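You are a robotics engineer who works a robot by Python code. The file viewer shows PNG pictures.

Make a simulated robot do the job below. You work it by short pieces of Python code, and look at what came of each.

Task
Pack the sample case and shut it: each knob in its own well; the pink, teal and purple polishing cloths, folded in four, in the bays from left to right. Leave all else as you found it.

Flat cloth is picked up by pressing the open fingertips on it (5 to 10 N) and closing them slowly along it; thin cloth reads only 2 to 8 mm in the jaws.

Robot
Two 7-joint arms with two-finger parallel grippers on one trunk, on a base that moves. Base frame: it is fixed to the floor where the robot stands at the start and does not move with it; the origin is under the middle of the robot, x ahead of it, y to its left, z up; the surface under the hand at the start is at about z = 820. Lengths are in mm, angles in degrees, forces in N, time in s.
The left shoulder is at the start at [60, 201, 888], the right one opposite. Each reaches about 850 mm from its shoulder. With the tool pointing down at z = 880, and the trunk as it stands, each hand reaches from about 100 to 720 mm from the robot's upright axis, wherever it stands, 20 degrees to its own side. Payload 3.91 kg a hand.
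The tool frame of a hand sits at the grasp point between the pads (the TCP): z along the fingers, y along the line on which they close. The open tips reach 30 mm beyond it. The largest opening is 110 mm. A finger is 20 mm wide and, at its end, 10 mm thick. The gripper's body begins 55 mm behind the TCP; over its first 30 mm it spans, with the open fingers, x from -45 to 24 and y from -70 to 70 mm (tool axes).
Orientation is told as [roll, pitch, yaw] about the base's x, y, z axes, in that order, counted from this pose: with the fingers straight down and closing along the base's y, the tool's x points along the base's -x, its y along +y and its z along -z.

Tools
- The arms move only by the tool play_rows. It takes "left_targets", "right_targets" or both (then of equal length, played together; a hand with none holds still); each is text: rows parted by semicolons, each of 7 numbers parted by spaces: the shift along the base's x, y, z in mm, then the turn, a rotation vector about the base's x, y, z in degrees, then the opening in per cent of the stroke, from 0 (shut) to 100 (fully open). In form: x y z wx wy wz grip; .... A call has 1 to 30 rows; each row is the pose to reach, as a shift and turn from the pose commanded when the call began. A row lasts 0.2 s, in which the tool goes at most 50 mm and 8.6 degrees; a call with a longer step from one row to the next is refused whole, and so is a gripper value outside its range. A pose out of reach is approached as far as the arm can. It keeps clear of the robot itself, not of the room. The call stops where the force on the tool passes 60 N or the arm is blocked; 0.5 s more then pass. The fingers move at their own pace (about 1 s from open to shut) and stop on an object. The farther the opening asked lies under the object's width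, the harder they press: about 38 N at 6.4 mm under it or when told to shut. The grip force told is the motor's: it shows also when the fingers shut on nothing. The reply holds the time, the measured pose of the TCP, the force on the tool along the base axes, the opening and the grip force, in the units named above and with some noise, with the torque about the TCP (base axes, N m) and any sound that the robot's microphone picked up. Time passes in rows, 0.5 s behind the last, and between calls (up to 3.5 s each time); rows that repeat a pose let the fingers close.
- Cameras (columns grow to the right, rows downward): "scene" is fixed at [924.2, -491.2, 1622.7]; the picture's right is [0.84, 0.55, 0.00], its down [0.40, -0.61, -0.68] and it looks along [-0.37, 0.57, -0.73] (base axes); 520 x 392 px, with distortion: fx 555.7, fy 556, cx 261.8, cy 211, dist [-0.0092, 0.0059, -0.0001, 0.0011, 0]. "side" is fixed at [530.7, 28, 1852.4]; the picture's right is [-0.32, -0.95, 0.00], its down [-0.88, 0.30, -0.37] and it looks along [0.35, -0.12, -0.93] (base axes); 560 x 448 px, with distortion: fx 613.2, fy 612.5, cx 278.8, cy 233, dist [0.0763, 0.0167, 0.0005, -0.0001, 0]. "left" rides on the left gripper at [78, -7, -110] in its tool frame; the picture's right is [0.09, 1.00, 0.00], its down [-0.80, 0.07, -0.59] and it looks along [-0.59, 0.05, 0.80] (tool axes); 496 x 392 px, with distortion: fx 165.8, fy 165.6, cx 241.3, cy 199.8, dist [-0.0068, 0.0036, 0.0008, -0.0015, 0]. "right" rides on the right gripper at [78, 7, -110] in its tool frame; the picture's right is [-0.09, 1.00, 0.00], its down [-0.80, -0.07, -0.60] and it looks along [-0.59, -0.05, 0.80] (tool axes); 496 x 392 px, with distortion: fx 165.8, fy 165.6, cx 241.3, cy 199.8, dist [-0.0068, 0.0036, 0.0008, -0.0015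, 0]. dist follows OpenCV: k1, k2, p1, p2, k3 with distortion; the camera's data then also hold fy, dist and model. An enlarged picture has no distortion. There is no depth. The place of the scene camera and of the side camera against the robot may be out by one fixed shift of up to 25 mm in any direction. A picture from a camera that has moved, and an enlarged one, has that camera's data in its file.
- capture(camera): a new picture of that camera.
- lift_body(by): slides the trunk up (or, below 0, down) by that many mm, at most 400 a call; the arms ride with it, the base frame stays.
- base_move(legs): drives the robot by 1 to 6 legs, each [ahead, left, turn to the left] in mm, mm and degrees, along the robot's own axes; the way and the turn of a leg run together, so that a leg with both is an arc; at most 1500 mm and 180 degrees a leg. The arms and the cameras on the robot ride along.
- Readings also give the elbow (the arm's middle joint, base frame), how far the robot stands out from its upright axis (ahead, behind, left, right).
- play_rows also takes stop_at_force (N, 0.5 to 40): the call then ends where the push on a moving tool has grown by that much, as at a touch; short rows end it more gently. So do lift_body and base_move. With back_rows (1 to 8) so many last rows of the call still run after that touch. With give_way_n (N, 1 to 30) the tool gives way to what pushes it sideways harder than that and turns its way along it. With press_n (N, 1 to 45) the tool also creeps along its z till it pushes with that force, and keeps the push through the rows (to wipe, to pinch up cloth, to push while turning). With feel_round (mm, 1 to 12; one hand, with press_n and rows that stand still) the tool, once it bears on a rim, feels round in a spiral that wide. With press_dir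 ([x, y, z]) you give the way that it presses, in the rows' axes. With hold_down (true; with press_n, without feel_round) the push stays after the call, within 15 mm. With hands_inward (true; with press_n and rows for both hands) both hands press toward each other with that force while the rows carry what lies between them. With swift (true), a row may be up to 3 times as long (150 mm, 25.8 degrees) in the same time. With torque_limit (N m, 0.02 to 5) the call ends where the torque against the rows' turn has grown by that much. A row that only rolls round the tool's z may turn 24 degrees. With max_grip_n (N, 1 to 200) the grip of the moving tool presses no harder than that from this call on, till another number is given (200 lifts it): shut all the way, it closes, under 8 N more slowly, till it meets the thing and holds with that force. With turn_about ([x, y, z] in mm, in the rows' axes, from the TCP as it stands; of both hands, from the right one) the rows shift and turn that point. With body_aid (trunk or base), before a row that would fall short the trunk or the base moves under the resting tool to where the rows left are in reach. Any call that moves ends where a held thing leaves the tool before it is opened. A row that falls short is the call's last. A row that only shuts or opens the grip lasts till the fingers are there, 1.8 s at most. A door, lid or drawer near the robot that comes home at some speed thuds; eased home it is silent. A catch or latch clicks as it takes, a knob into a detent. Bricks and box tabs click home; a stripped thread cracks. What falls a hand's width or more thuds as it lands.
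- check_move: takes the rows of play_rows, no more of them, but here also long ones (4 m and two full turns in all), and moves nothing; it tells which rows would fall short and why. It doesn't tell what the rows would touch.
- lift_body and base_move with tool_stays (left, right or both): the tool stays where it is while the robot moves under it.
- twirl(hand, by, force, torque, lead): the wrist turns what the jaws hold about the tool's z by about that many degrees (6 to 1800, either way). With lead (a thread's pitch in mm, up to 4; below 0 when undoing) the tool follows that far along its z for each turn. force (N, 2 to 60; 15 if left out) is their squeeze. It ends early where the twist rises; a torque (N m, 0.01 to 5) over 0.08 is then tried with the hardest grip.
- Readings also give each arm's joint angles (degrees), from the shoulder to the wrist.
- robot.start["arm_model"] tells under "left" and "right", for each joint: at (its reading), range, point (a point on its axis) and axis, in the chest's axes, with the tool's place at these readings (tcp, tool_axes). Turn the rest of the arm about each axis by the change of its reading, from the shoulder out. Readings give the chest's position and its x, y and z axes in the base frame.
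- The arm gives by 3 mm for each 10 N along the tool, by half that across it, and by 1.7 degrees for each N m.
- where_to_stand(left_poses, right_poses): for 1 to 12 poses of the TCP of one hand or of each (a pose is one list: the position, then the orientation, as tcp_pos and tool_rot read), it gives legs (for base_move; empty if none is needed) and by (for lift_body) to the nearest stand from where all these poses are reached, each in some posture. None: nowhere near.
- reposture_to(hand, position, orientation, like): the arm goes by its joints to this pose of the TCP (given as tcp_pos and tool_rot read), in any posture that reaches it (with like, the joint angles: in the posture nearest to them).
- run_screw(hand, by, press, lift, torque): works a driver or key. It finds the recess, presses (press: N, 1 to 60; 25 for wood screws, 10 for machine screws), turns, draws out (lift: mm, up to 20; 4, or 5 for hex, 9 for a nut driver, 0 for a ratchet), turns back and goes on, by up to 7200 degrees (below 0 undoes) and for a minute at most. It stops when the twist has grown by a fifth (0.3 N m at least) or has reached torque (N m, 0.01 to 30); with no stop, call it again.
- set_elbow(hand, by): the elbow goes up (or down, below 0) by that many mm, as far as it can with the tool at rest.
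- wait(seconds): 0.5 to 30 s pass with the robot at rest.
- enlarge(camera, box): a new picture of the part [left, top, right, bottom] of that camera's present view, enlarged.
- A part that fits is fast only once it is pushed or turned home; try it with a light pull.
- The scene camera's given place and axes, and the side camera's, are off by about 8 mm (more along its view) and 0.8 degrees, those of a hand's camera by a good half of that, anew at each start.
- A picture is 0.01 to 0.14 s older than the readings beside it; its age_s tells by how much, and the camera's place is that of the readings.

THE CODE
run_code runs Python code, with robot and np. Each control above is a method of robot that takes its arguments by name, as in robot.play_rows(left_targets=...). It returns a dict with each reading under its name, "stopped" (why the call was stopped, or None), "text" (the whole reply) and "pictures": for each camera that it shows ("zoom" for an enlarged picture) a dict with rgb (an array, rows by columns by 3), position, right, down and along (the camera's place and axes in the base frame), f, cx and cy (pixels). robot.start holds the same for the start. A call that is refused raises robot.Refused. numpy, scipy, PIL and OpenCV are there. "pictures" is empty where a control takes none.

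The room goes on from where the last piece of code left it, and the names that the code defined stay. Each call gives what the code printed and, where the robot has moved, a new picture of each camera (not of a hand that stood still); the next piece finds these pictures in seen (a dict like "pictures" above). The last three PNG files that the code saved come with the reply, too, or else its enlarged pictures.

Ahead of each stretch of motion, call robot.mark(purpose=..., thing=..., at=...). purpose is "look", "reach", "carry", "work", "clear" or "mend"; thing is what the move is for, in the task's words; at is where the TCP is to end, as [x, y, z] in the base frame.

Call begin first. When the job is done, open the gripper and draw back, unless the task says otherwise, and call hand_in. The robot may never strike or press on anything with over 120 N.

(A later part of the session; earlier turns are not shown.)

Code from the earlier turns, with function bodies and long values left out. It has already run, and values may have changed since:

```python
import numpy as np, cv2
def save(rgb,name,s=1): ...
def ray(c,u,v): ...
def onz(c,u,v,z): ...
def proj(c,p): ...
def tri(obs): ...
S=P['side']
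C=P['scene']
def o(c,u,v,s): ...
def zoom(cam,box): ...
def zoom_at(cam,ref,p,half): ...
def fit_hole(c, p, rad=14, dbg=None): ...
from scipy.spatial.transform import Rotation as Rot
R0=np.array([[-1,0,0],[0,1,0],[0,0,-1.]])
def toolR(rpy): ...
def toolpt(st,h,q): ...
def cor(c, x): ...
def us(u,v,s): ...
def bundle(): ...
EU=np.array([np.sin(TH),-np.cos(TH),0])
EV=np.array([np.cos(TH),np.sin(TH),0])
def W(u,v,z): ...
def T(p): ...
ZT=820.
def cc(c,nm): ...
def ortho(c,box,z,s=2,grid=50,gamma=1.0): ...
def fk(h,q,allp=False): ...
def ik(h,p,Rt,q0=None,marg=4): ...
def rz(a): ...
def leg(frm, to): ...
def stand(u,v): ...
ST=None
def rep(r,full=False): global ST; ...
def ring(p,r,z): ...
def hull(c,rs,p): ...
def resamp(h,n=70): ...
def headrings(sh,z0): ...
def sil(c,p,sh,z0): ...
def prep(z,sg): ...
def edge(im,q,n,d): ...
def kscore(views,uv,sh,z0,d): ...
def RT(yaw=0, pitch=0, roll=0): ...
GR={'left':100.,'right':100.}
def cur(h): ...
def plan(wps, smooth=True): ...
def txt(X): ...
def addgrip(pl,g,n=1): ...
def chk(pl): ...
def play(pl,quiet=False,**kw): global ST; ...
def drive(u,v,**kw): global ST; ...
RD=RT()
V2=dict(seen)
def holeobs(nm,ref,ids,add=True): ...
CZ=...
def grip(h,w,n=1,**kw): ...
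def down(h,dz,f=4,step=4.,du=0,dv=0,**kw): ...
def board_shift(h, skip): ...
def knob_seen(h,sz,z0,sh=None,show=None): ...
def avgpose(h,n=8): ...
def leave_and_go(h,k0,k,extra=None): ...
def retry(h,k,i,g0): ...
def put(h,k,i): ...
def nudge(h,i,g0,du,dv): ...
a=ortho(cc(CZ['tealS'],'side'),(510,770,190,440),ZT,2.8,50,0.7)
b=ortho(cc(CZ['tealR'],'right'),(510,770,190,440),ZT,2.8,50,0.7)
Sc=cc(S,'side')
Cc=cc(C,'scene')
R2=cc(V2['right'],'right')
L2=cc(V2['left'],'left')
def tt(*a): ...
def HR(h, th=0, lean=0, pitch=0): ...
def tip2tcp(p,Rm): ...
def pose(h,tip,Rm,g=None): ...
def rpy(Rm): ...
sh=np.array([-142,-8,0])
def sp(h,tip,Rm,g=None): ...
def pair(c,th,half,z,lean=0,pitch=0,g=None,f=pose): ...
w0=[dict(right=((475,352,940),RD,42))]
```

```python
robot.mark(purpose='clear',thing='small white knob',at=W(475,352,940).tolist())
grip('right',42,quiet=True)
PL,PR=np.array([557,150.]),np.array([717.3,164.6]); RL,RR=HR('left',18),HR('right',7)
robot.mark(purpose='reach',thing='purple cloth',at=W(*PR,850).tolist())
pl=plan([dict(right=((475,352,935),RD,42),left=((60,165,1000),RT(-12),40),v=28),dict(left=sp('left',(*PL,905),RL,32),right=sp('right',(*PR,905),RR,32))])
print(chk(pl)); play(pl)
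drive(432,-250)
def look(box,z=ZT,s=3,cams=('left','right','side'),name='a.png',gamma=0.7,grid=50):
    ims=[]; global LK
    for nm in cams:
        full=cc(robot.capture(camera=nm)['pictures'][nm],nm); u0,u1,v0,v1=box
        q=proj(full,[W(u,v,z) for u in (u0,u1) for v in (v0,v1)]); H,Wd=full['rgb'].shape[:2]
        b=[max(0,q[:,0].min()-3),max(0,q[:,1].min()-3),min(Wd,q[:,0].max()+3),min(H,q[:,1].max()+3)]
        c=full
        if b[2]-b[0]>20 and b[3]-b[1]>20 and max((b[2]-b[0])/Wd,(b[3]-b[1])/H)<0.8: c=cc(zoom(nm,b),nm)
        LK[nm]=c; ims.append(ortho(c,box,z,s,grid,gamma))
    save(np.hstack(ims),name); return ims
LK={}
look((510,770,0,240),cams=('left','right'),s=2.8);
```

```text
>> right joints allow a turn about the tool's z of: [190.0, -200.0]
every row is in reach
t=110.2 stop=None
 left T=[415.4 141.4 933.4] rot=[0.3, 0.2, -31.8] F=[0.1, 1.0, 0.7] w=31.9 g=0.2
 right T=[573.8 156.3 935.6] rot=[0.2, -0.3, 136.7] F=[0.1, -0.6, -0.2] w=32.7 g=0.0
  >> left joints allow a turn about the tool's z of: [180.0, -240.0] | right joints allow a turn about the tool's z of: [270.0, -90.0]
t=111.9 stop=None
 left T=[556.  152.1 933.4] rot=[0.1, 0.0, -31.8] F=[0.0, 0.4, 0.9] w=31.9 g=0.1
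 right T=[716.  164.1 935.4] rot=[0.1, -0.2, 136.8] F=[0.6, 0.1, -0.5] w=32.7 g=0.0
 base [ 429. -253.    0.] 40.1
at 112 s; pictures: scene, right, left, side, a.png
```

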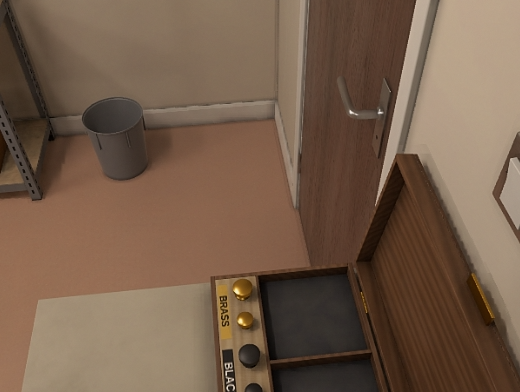

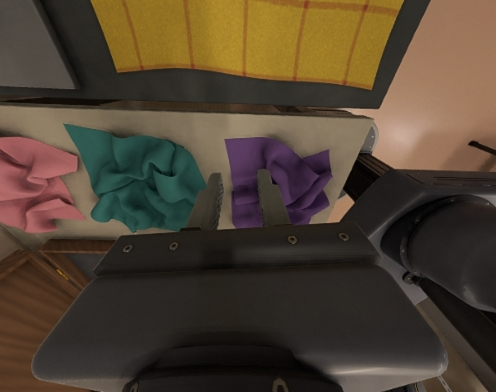

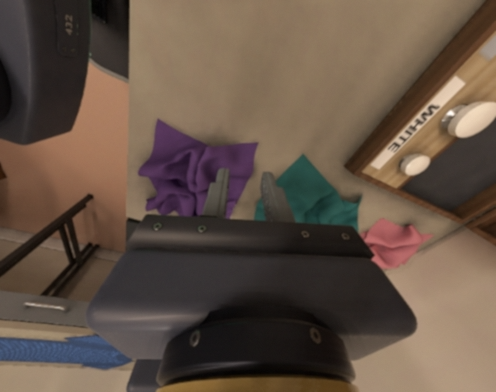

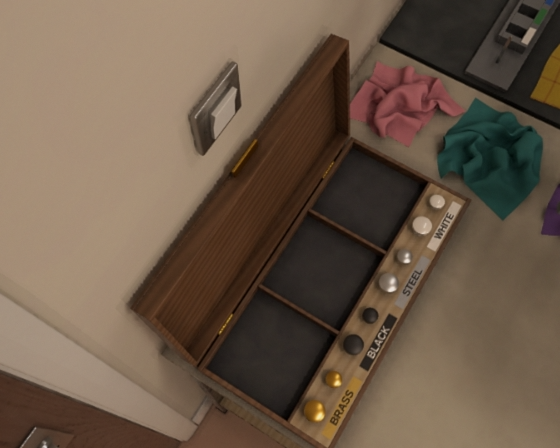

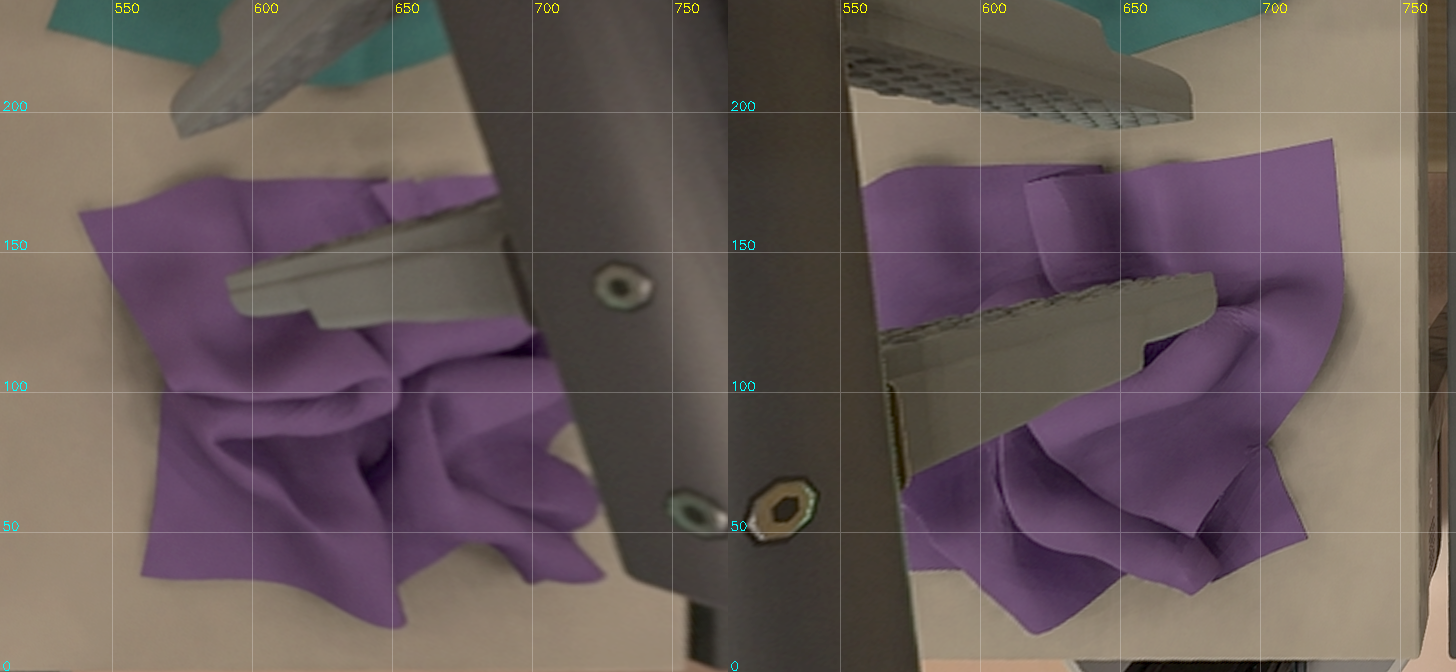

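```python
PL,PR=np.array([557,149.]),np.array([715.5,165.5])
play(plan([dict(left=pose('left',(*PL,828),RL,32),right=pose('right',(*PR,828),RR,32),v=22)]),quiet=True)
def still(hs,n): return {h:np.array([[0,0,0,0,0,0,GR[h]]]*n,float) for h in hs}
B=('left','right')
play(still(B,6),press_n=7,max_grip_n=200)
def close_ups(name='b.png',box=[170,120,320,235]):
    save(np.hstack([np.clip((zoom(h,box)['rgb']/255.)**0.7*255,0,255) for h in B]),name,1.4)
close_ups()
```

```text
>> left joints allow a turn about the tool's z of: [180.0, -240.0] | right joints allow a turn about the tool's z of: [320.0, -100.0]
t=114.9 stop=None
 left T=[556.5 148.5 851.2] rot=[0.0, -0.1, -31.8] F=[-0.6, -0.5, 5.6] w=31.9 g=0.1
 right T=[714.3 165.9 851.3] rot=[0.1, -0.1, 137.0] F=[-0.8, -0.9, 8.4] w=32.7 g=0.1
  >> left joints allow a turn about the tool's z of: [180.0, -240.0] | right joints allow a turn about the tool's z of: [320.0, -110.0]
at 115 s; pictures: scene, right, left, side, b.png
```

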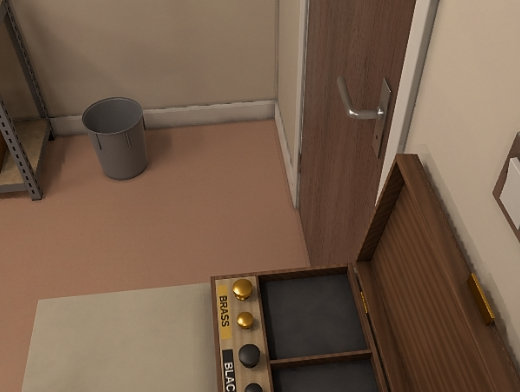

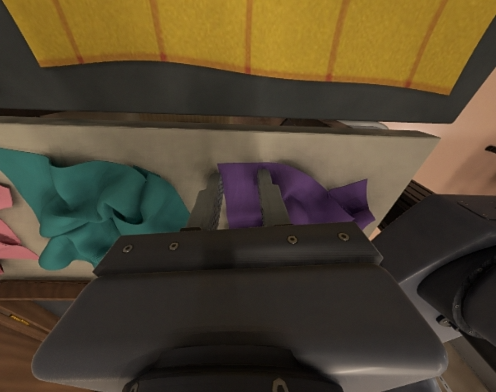

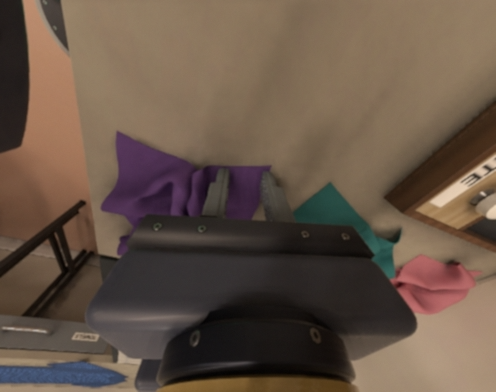

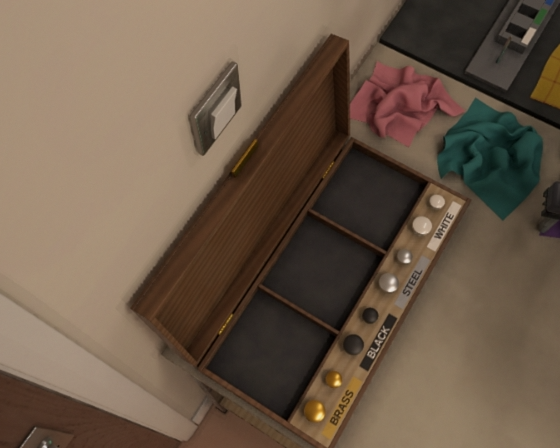

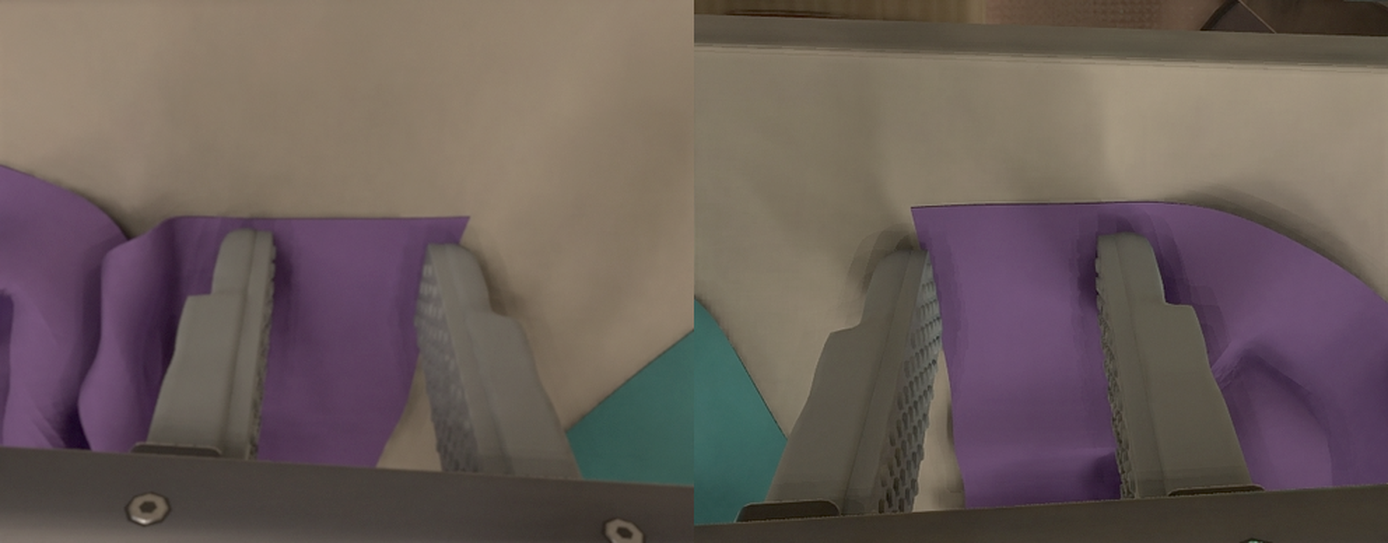

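```python
def pinch(hs,n=8,pre=1,f=7):
    pl={h:np.array([[0,0,0,0,0,0,g] for g in [GR[h]]*pre+list(np.linspace(GR[h],0,n+1)[1:])+[0,0]],float) for h in hs}
    return play(pl,press_n=f)
pinch(B)
close_ups()
```

```text
t=119.5 stop=stopped in row 8 (right hand): the held thing left the tool; the commanded pose is now the measured one
 left T=[556.3 148.7 851.6] rot=[-0.1, -0.3, -32.1] F=[0.3, -0.4, 0.8] w=4.2 g=0.0
 right T=[713.9 166.4 852.2] rot=[0.2, -0.1, 136.9] F=[0.3, -0.5, 0.3] w=4.2 g=0.3
  >> left joints allow a turn about the tool's z of: [180.0, -240.0] | right joints allow a turn about the tool's z of: [320.0, -110.0] | stopped in row 8 (right hand): the held thing left the tool; the commanded pose is now the measured one
at 119 s; pictures: scene, right, left, side, b.png
```

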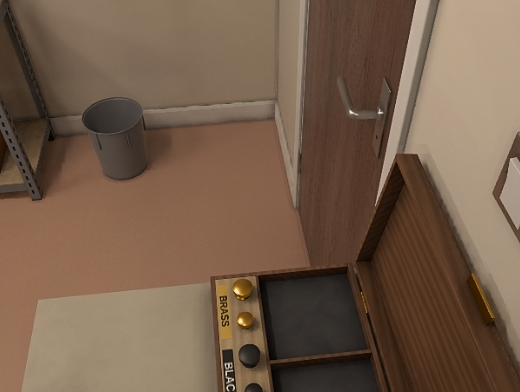

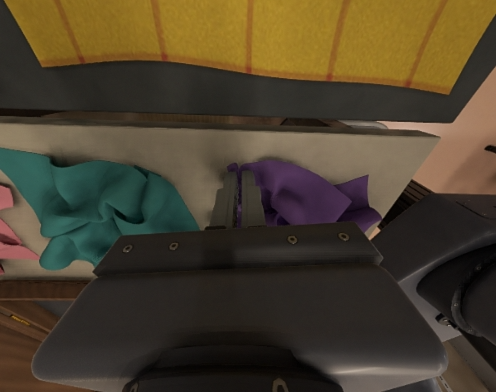

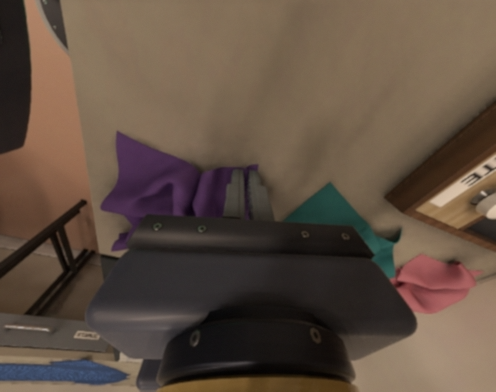

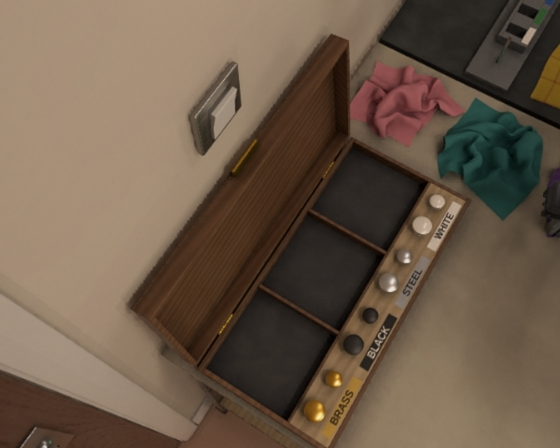

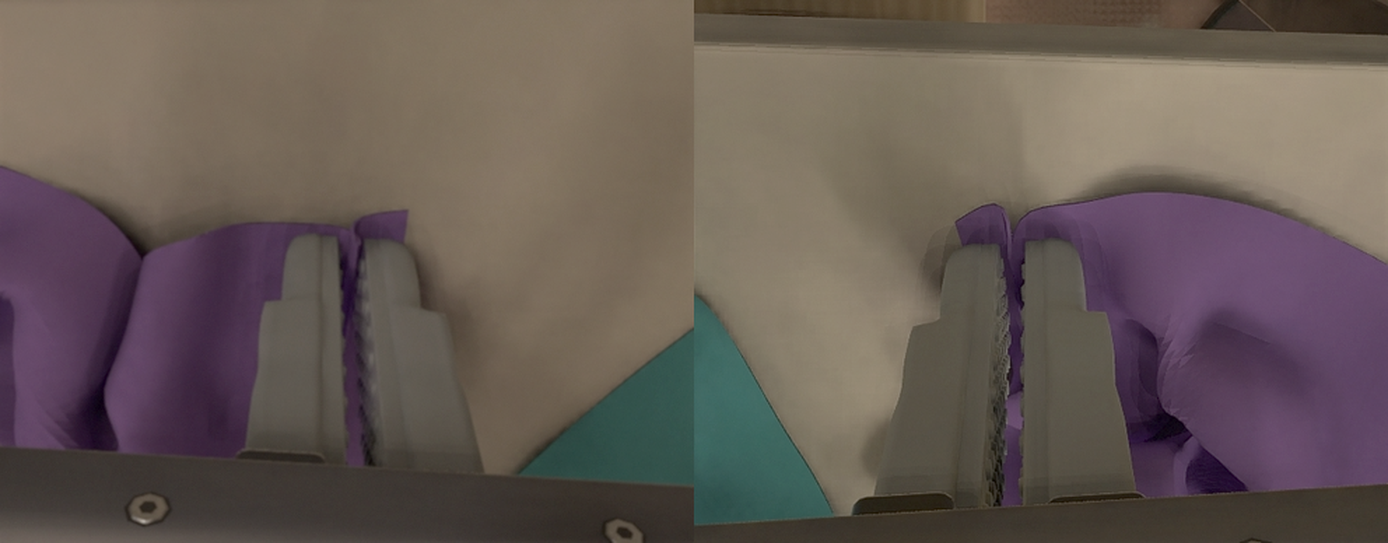

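```python
GR['left']=GR['right']=0.
play(still(B,1))
close_ups()
```

```text
t=120.2 stop=None
 left T=[556.1 148.5 851.5] rot=[-0.1, -0.2, -32.0] F=[0.2, -0.6, 0.7] w=1.5 g=38.0
 right T=[713.9 167.5 851.3] rot=[0.2, -0.2, 136.9] F=[-0.6, 0.2, 1.7] w=1.6 g=38.3
  >> left joints allow a turn about the tool's z of: [180.0, -240.0] | right joints allow a turn about the tool's z of: [320.0, -110.0]
at 120 s; pictures: scene, side, b.png
```

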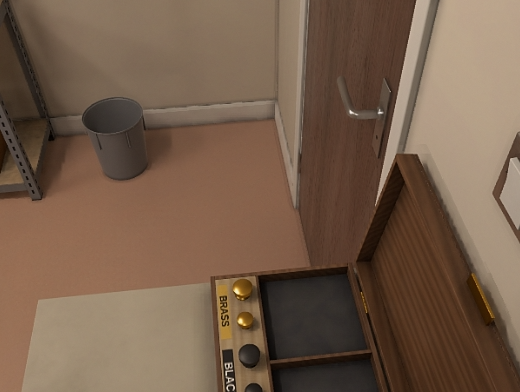

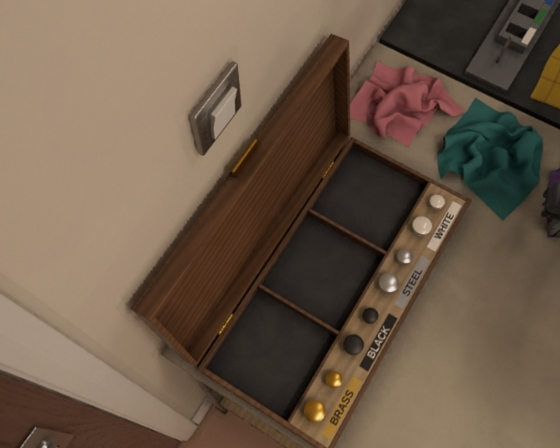

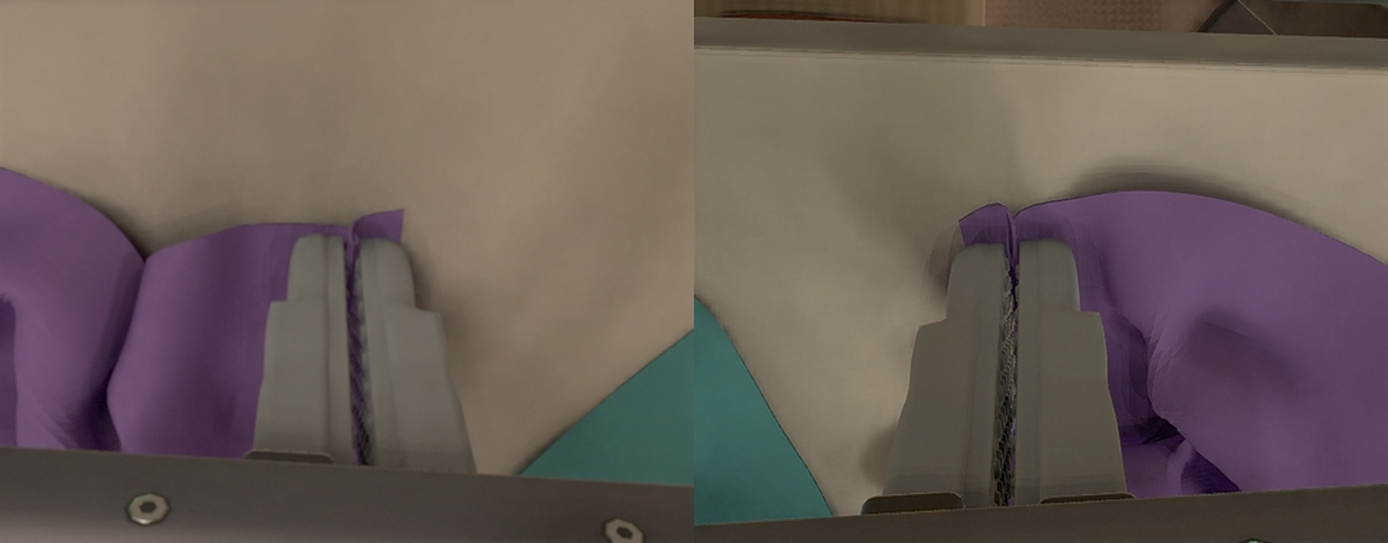

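```python
CEN=np.array([330,158.]); TH1=-45; E1=np.array([.7071,-.7071]); N1=np.array([.7071,.7071])
robot.mark(purpose='carry',thing='purple cloth',at=W(*(CEN+60*N1+96*E1),1100).tolist())
pl=plan([dict(**pair((632,140),8,84,880),v=25),dict(**pair((615,115),4,94,1050),v=30),dict(**pair((540,130),-10,96,1075),v=30),dict(**pair(CEN+55*N1,TH1,96,1070),v=30)])
print(chk(pl)); play(pl)
z=zoom('side',[380,200,560,420]); save(z['rgb'],'a.png',1.8)
```

```text
every row is in reach
t=125.3 stop=None
 left T=[ 303.5  263.5 1098.6] rot=[0.2, -0.2, -95.0] F=[0.0, 0.1, -0.2] w=1.4 g=37.7
 right T=[ 435.9  130.4 1099.6] rot=[0.1, 0.1, 84.9] F=[0.3, -0.3, -0.2] w=1.6 g=38.2
  >> left joints allow a turn about the tool's z of: [70.0, -300.0] | right joints allow a turn about the tool's z of: [170.0, -200.0]
at 126 s; pictures: scene, right, left, side, a.png
```

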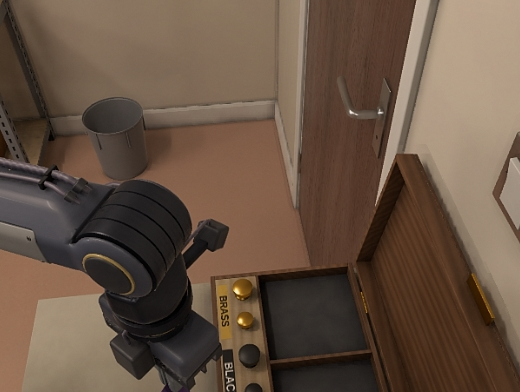

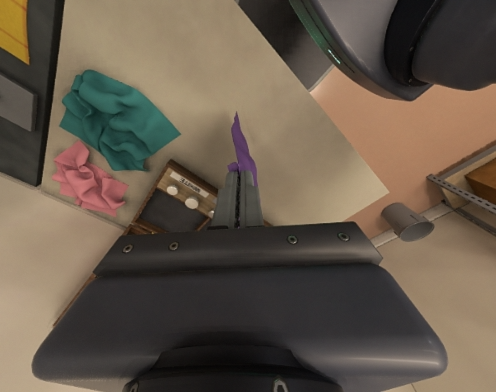

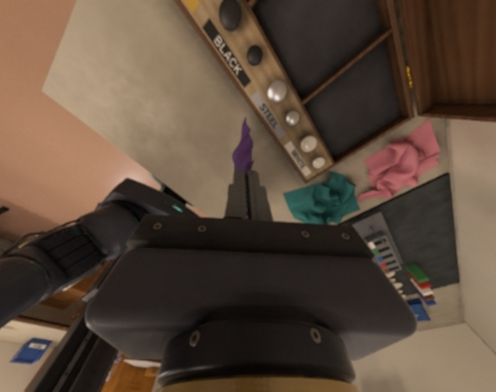

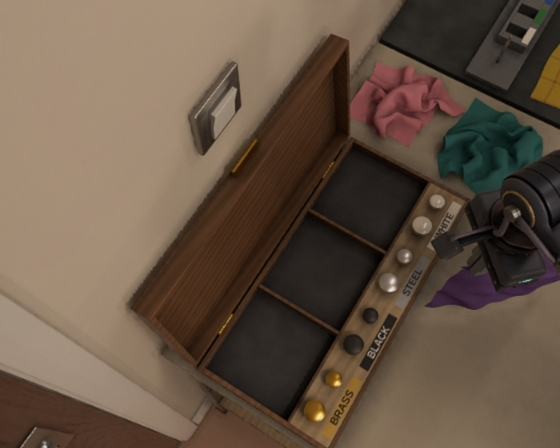

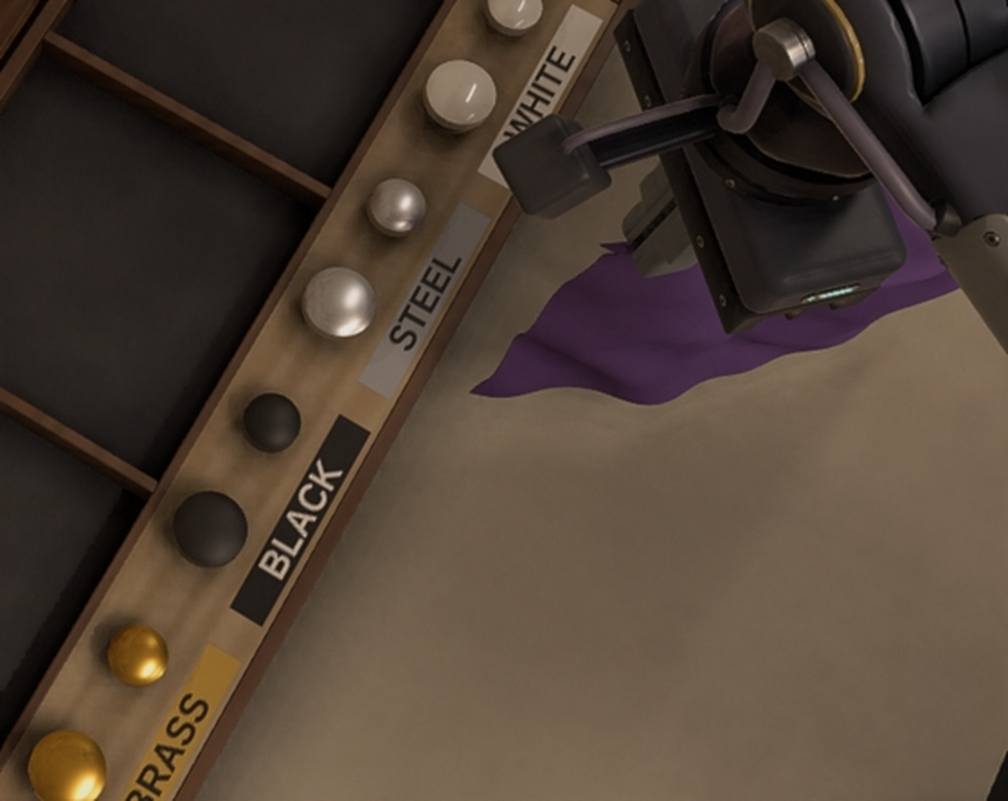

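```python
zl=zoom('left',[205,105,290,200]); zr=zoom('right',[195,100,280,195])
save(np.hstack([np.clip((a['rgb']/255.)**0.7*255,0,255) for a in (zl,zr)]),'b.png',1.5)
def colmask(rgb,name):
    x=rgb.astype(float)+1; r,g,b=x[...,0],x[...,1],x[...,2]
    if name=='purple': return (b>g*1.2)&(r>g*1.15)&(b>r*0.8)
    if name=='teal': return (g>r*1.3)&(b>r*1.15)
    if name=='pink': return (r>g*1.42)&(b>g*0.88)&(r>b*1.25)
def toppt(z,name):
    m=cv2.morphologyEx(colmask(z['rgb'],name).astype(np.uint8),cv2.MORPH_OPEN,np.ones((2,2))); ys,xs=np.nonzero(m); i=ys.argmin(); return xs[ys<=ys[i]+1].mean(),ys[i]
a=toppt(zl,'purple'); b=toppt(zr,'purple'); print(a,b)
p,e=tri([(cc(zl,'left'),*a),o(cc(z,'side'),470,393,1.8)]); print(T(p).round(1),e)
pr=onz(cc(zr,'right'),*b,p[2]); print(T(pr).round(1),np.linalg.norm(p-pr))
def EN(p,c=None,th=None):
    c=CEN if c is None else c; th=TH1 if th is None else th; t=T(p); d=t[...,:2]-c; a=np.radians(th)
    return np.stack([d@[np.cos(a),np.sin(a)],d@[-np.sin(a),np.cos(a)],t[...,2]],-1).round(1)
print(EN(p),EN(pr),EN(ST['left_tcp_pos']),EN(ST['right_tcp_pos']))
```

```text
(np.float64(242.2), np.int64(55)) (np.float64(245.5), np.int64(49))
[296.  281.8 849. ] [0.9, 0.9]
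[458.8 116.4 849. ] 232.01201751850337
[-111.6   63.5  849. ] [120.4  61.7 849. ] [ -93.3   55.8 1098.6] [  94.4   55.4 1099.6]
at 126 s; pictures: b.png
```

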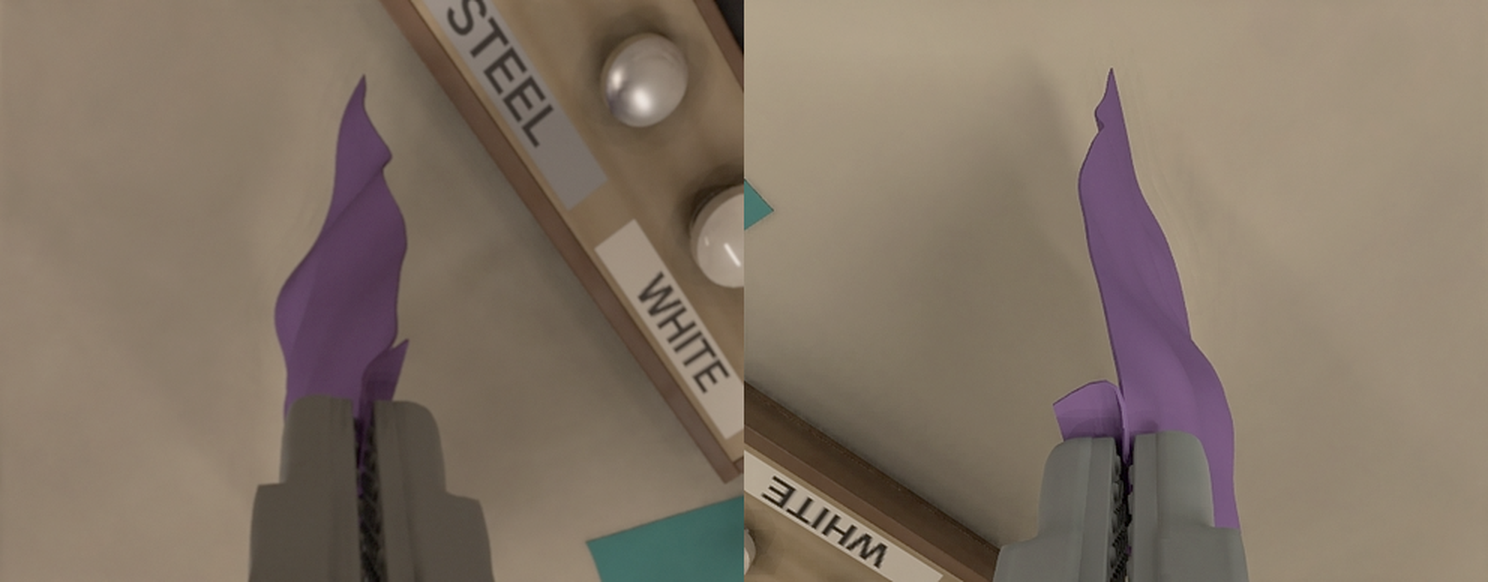

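```python
def spread(d,f=2.5,n=6,extra=np.zeros(3)):
    e=np.array(ST['right_tcp_pos'])-np.array(ST['left_tcp_pos']); e[2]=0; e/=np.linalg.norm(e)
    play({h:np.array([[*((s*e*d+extra)*(i+1)/n),0,0,0,GR[h]] for i in range(n)]) for h,s in (('left',-1),('right',1))},stop_at_force=f)
    print('apart',np.linalg.norm(np.array(ST['right_tcp_pos'])-np.array(ST['left_tcp_pos'])).round(1))
robot.mark(purpose='work',thing='purple cloth (stretch and fold)',at=W(*(CEN+55*N1+114*E1),1100).tolist())
spread(20,extra=-EV*6)
z=zoom('side',[380,200,560,420]); save(z['rgb'],'a.png',1.8)
zl=zoom('left',[205,105,290,200]); zr=zoom('right',[195,100,280,195])
save(np.hstack([np.clip((a['rgb']/255.)**0.7*255,0,255) for a in (zl,zr)]),'b.png',1.5)
```

```text
t=127.9 stop=stopped in row 6 (left hand): the force on the tool changed by as much as was asked; the commanded pose now lies on the row's line, as far along as the tool got
 left T=[ 294.5  268.8 1098.9] rot=[0.1, -0.3, -95.0] F=[-0.4, -1.3, 0.7] w=1.4 g=37.5
 right T=[ 445.4  118.  1099.5] rot=[0.1, 0.1, 84.7] F=[0.3, 1.8, 0.2] w=1.6 g=37.9
  >> left joints allow a turn about the tool's z of: [70.0, -300.0] | right joints allow a turn about the tool's z of: [170.0, -210.0] | stopped in row 6 (left hand): the force on the tool changed by as much as was asked; the commanded pose now lies on the row's line, as far along as the tool got
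apart 213.3
at 129 s; pictures: scene, right, left, side, a.png, b.png
```

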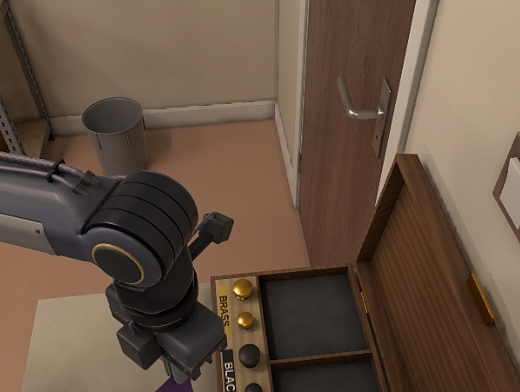

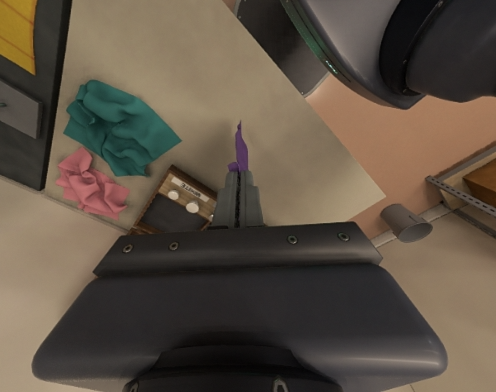

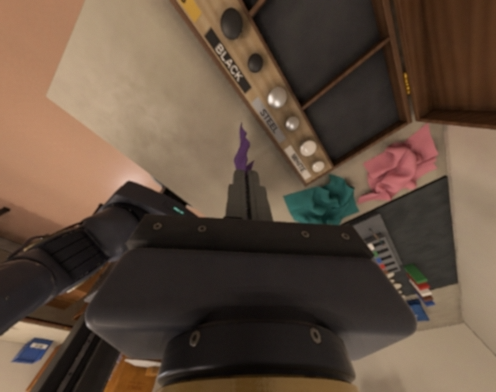

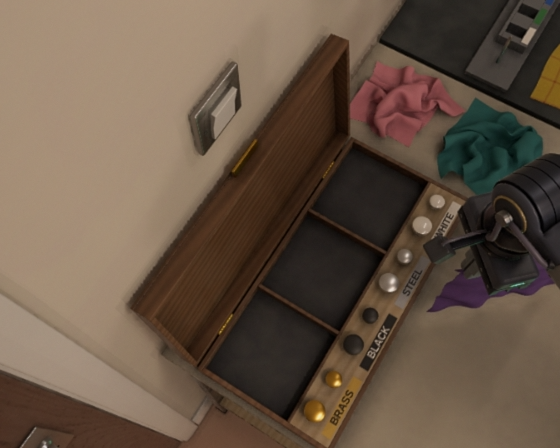

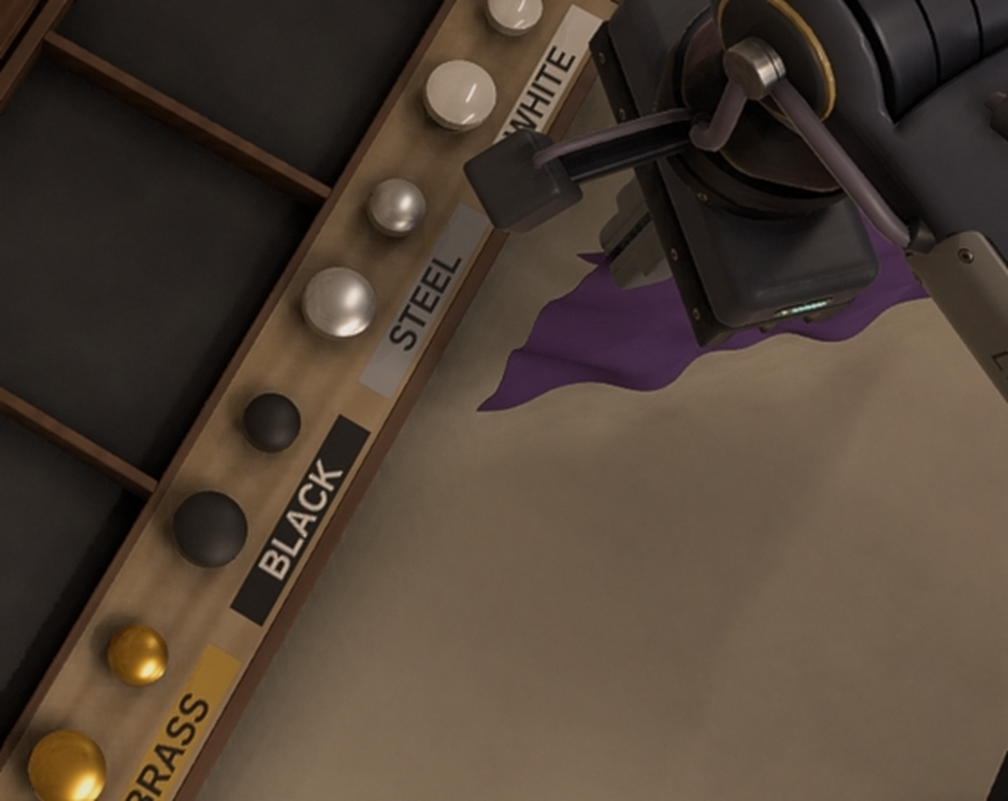

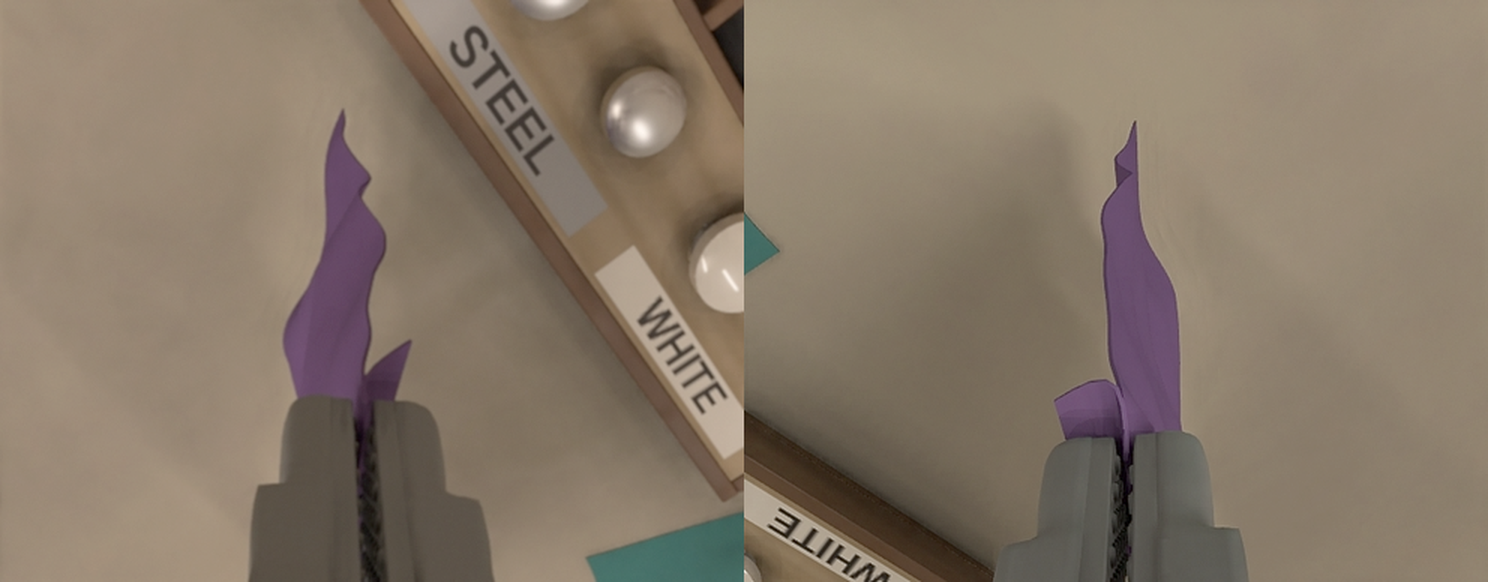

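```python
CEN=np.array([330,155.])
def pn(n,z,half,e=0,**kw): return pair(CEN+n*N1+e*E1,TH1,half,z,**kw)
robot.mark(purpose='work',thing='purple cloth (first fold)',at=W(*(CEN-85*N1+104*E1),945).tolist())
pl=plan([dict(**pn(58,1046,104),v=14),dict(**pn(30,1022,104),v=16),dict(**pn(-88,915,104),v=20)])
print(chk(pl)); play(pl)
look((150,520,0,320),cams=('left','right','side'),s=1.45);
z=zoom('side',[380,200,560,420]); save(z['rgb'],'b.png',1.8)
```

```text
every row is in reach
t=132.3 stop=None
 left T=[193.9 167.5 945.7] rot=[-0.1, -0.1, -94.9] F=[-0.7, -0.4, 0.2] w=1.4 g=38.2
 right T=[341.3  17.  943.5] rot=[-0.3, 0.1, 84.9] F=[-0.2, 0.7, 0.0] w=1.6 g=37.9
  >> left joints allow a turn about the tool's z of: [60.0, -300.0] | right joints allow a turn about the tool's z of: [180.0, -240.0]
at 132 s; pictures: scene, right, left, side, a.png, b.png
```

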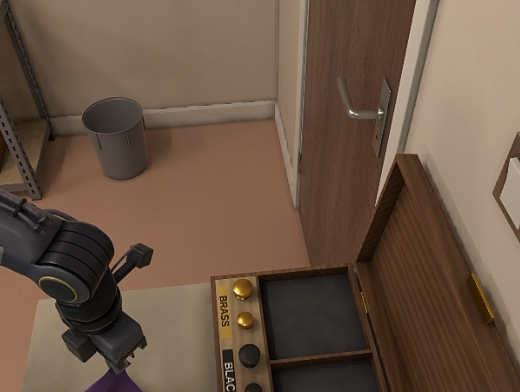

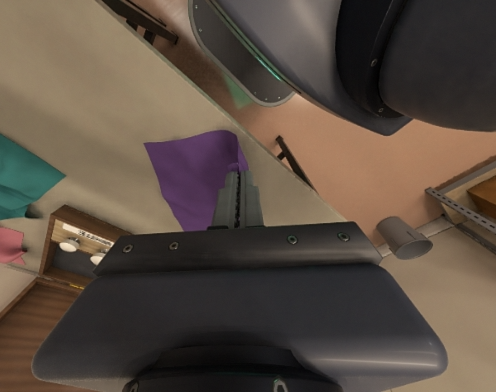

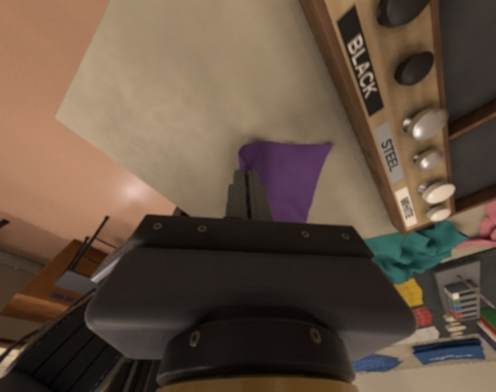

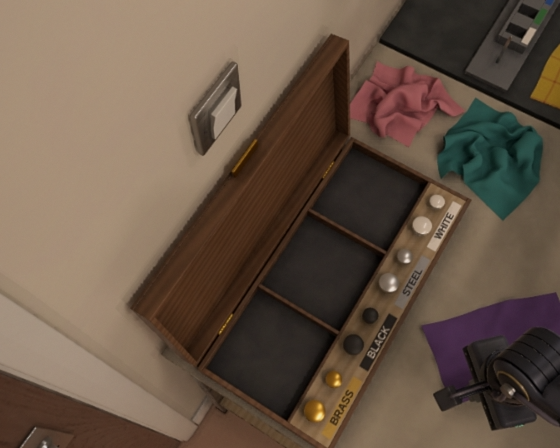

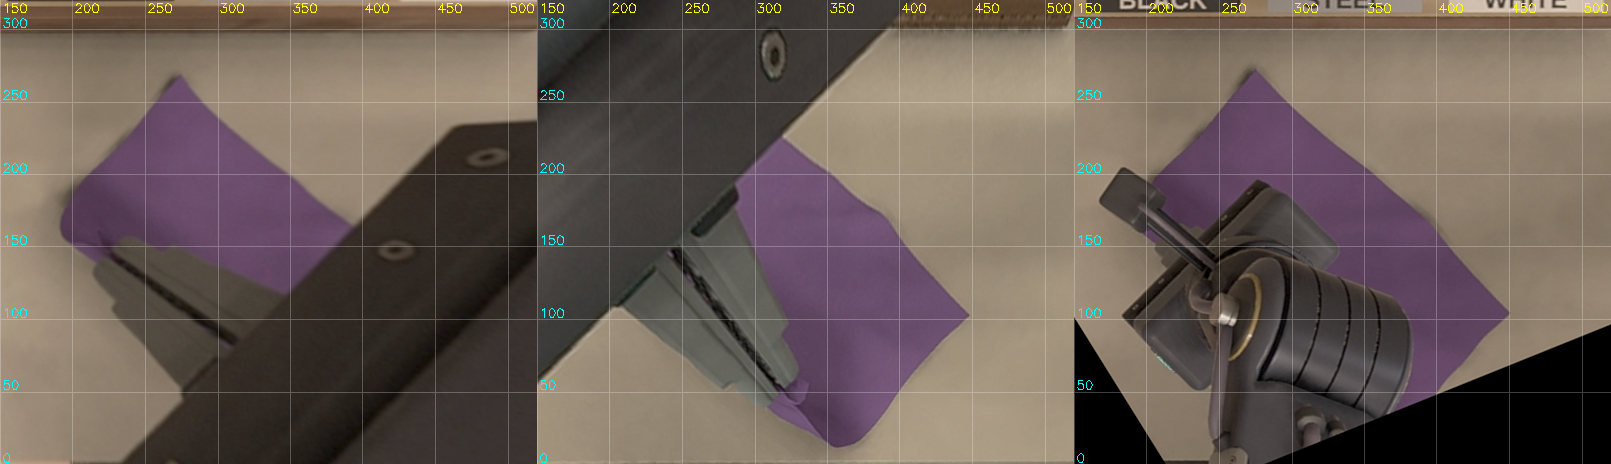

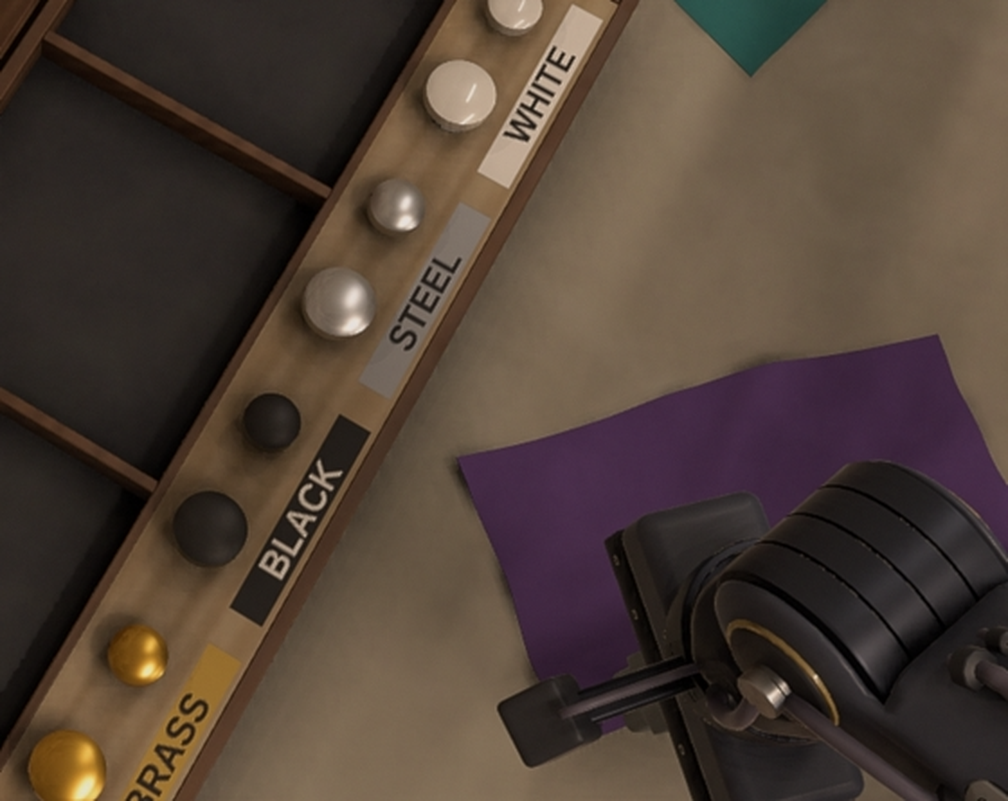

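```python
def pn2(nl,nr,z,el,er,g=None,th=None):
    th=TH1 if th is None else th
    return dict(left=pose('left',(*(CEN+nl*N1+el*E1),z),HR('left',th),g),right=pose('right',(*(CEN+nr*N1+er*E1),z),HR('right',th),g))
robot.mark(purpose='work',thing='purple cloth (first fold)',at=W(*(CEN+13*N1+104*E1),857).tolist())
pl=plan([dict(**pn2(-52,-48,902,-105,104),v=18),dict(**pn2(-22,-16,876,-105,104),v=18),dict(**pn2(-2,5,848,-105,104),v=14),dict(**pn2(5,13,828,-105,104),v=10)])
play(pl)
look((150,520,0,320),cams=('left','right','side'),s=1.45);
close_ups(box=[130,110,360,235])
```

```text
t=135.2 stop=None
 left T=[261.  231.2 858.4] rot=[0.1, 0.2, -95.5] F=[0.1, 0.0, -0.6] w=1.4 g=37.9
 right T=[412.7  90.1 859. ] rot=[-0.3, 0.1, 85.0] F=[1.1, -0.6, 0.6] w=1.6 g=37.7
  >> left joints allow a turn about the tool's z of: [80.0, -340.0] | right joints allow a turn about the tool's z of: [230.0, -220.0]
at 135 s; pictures: scene, right, left, side, a.png, b.png
```

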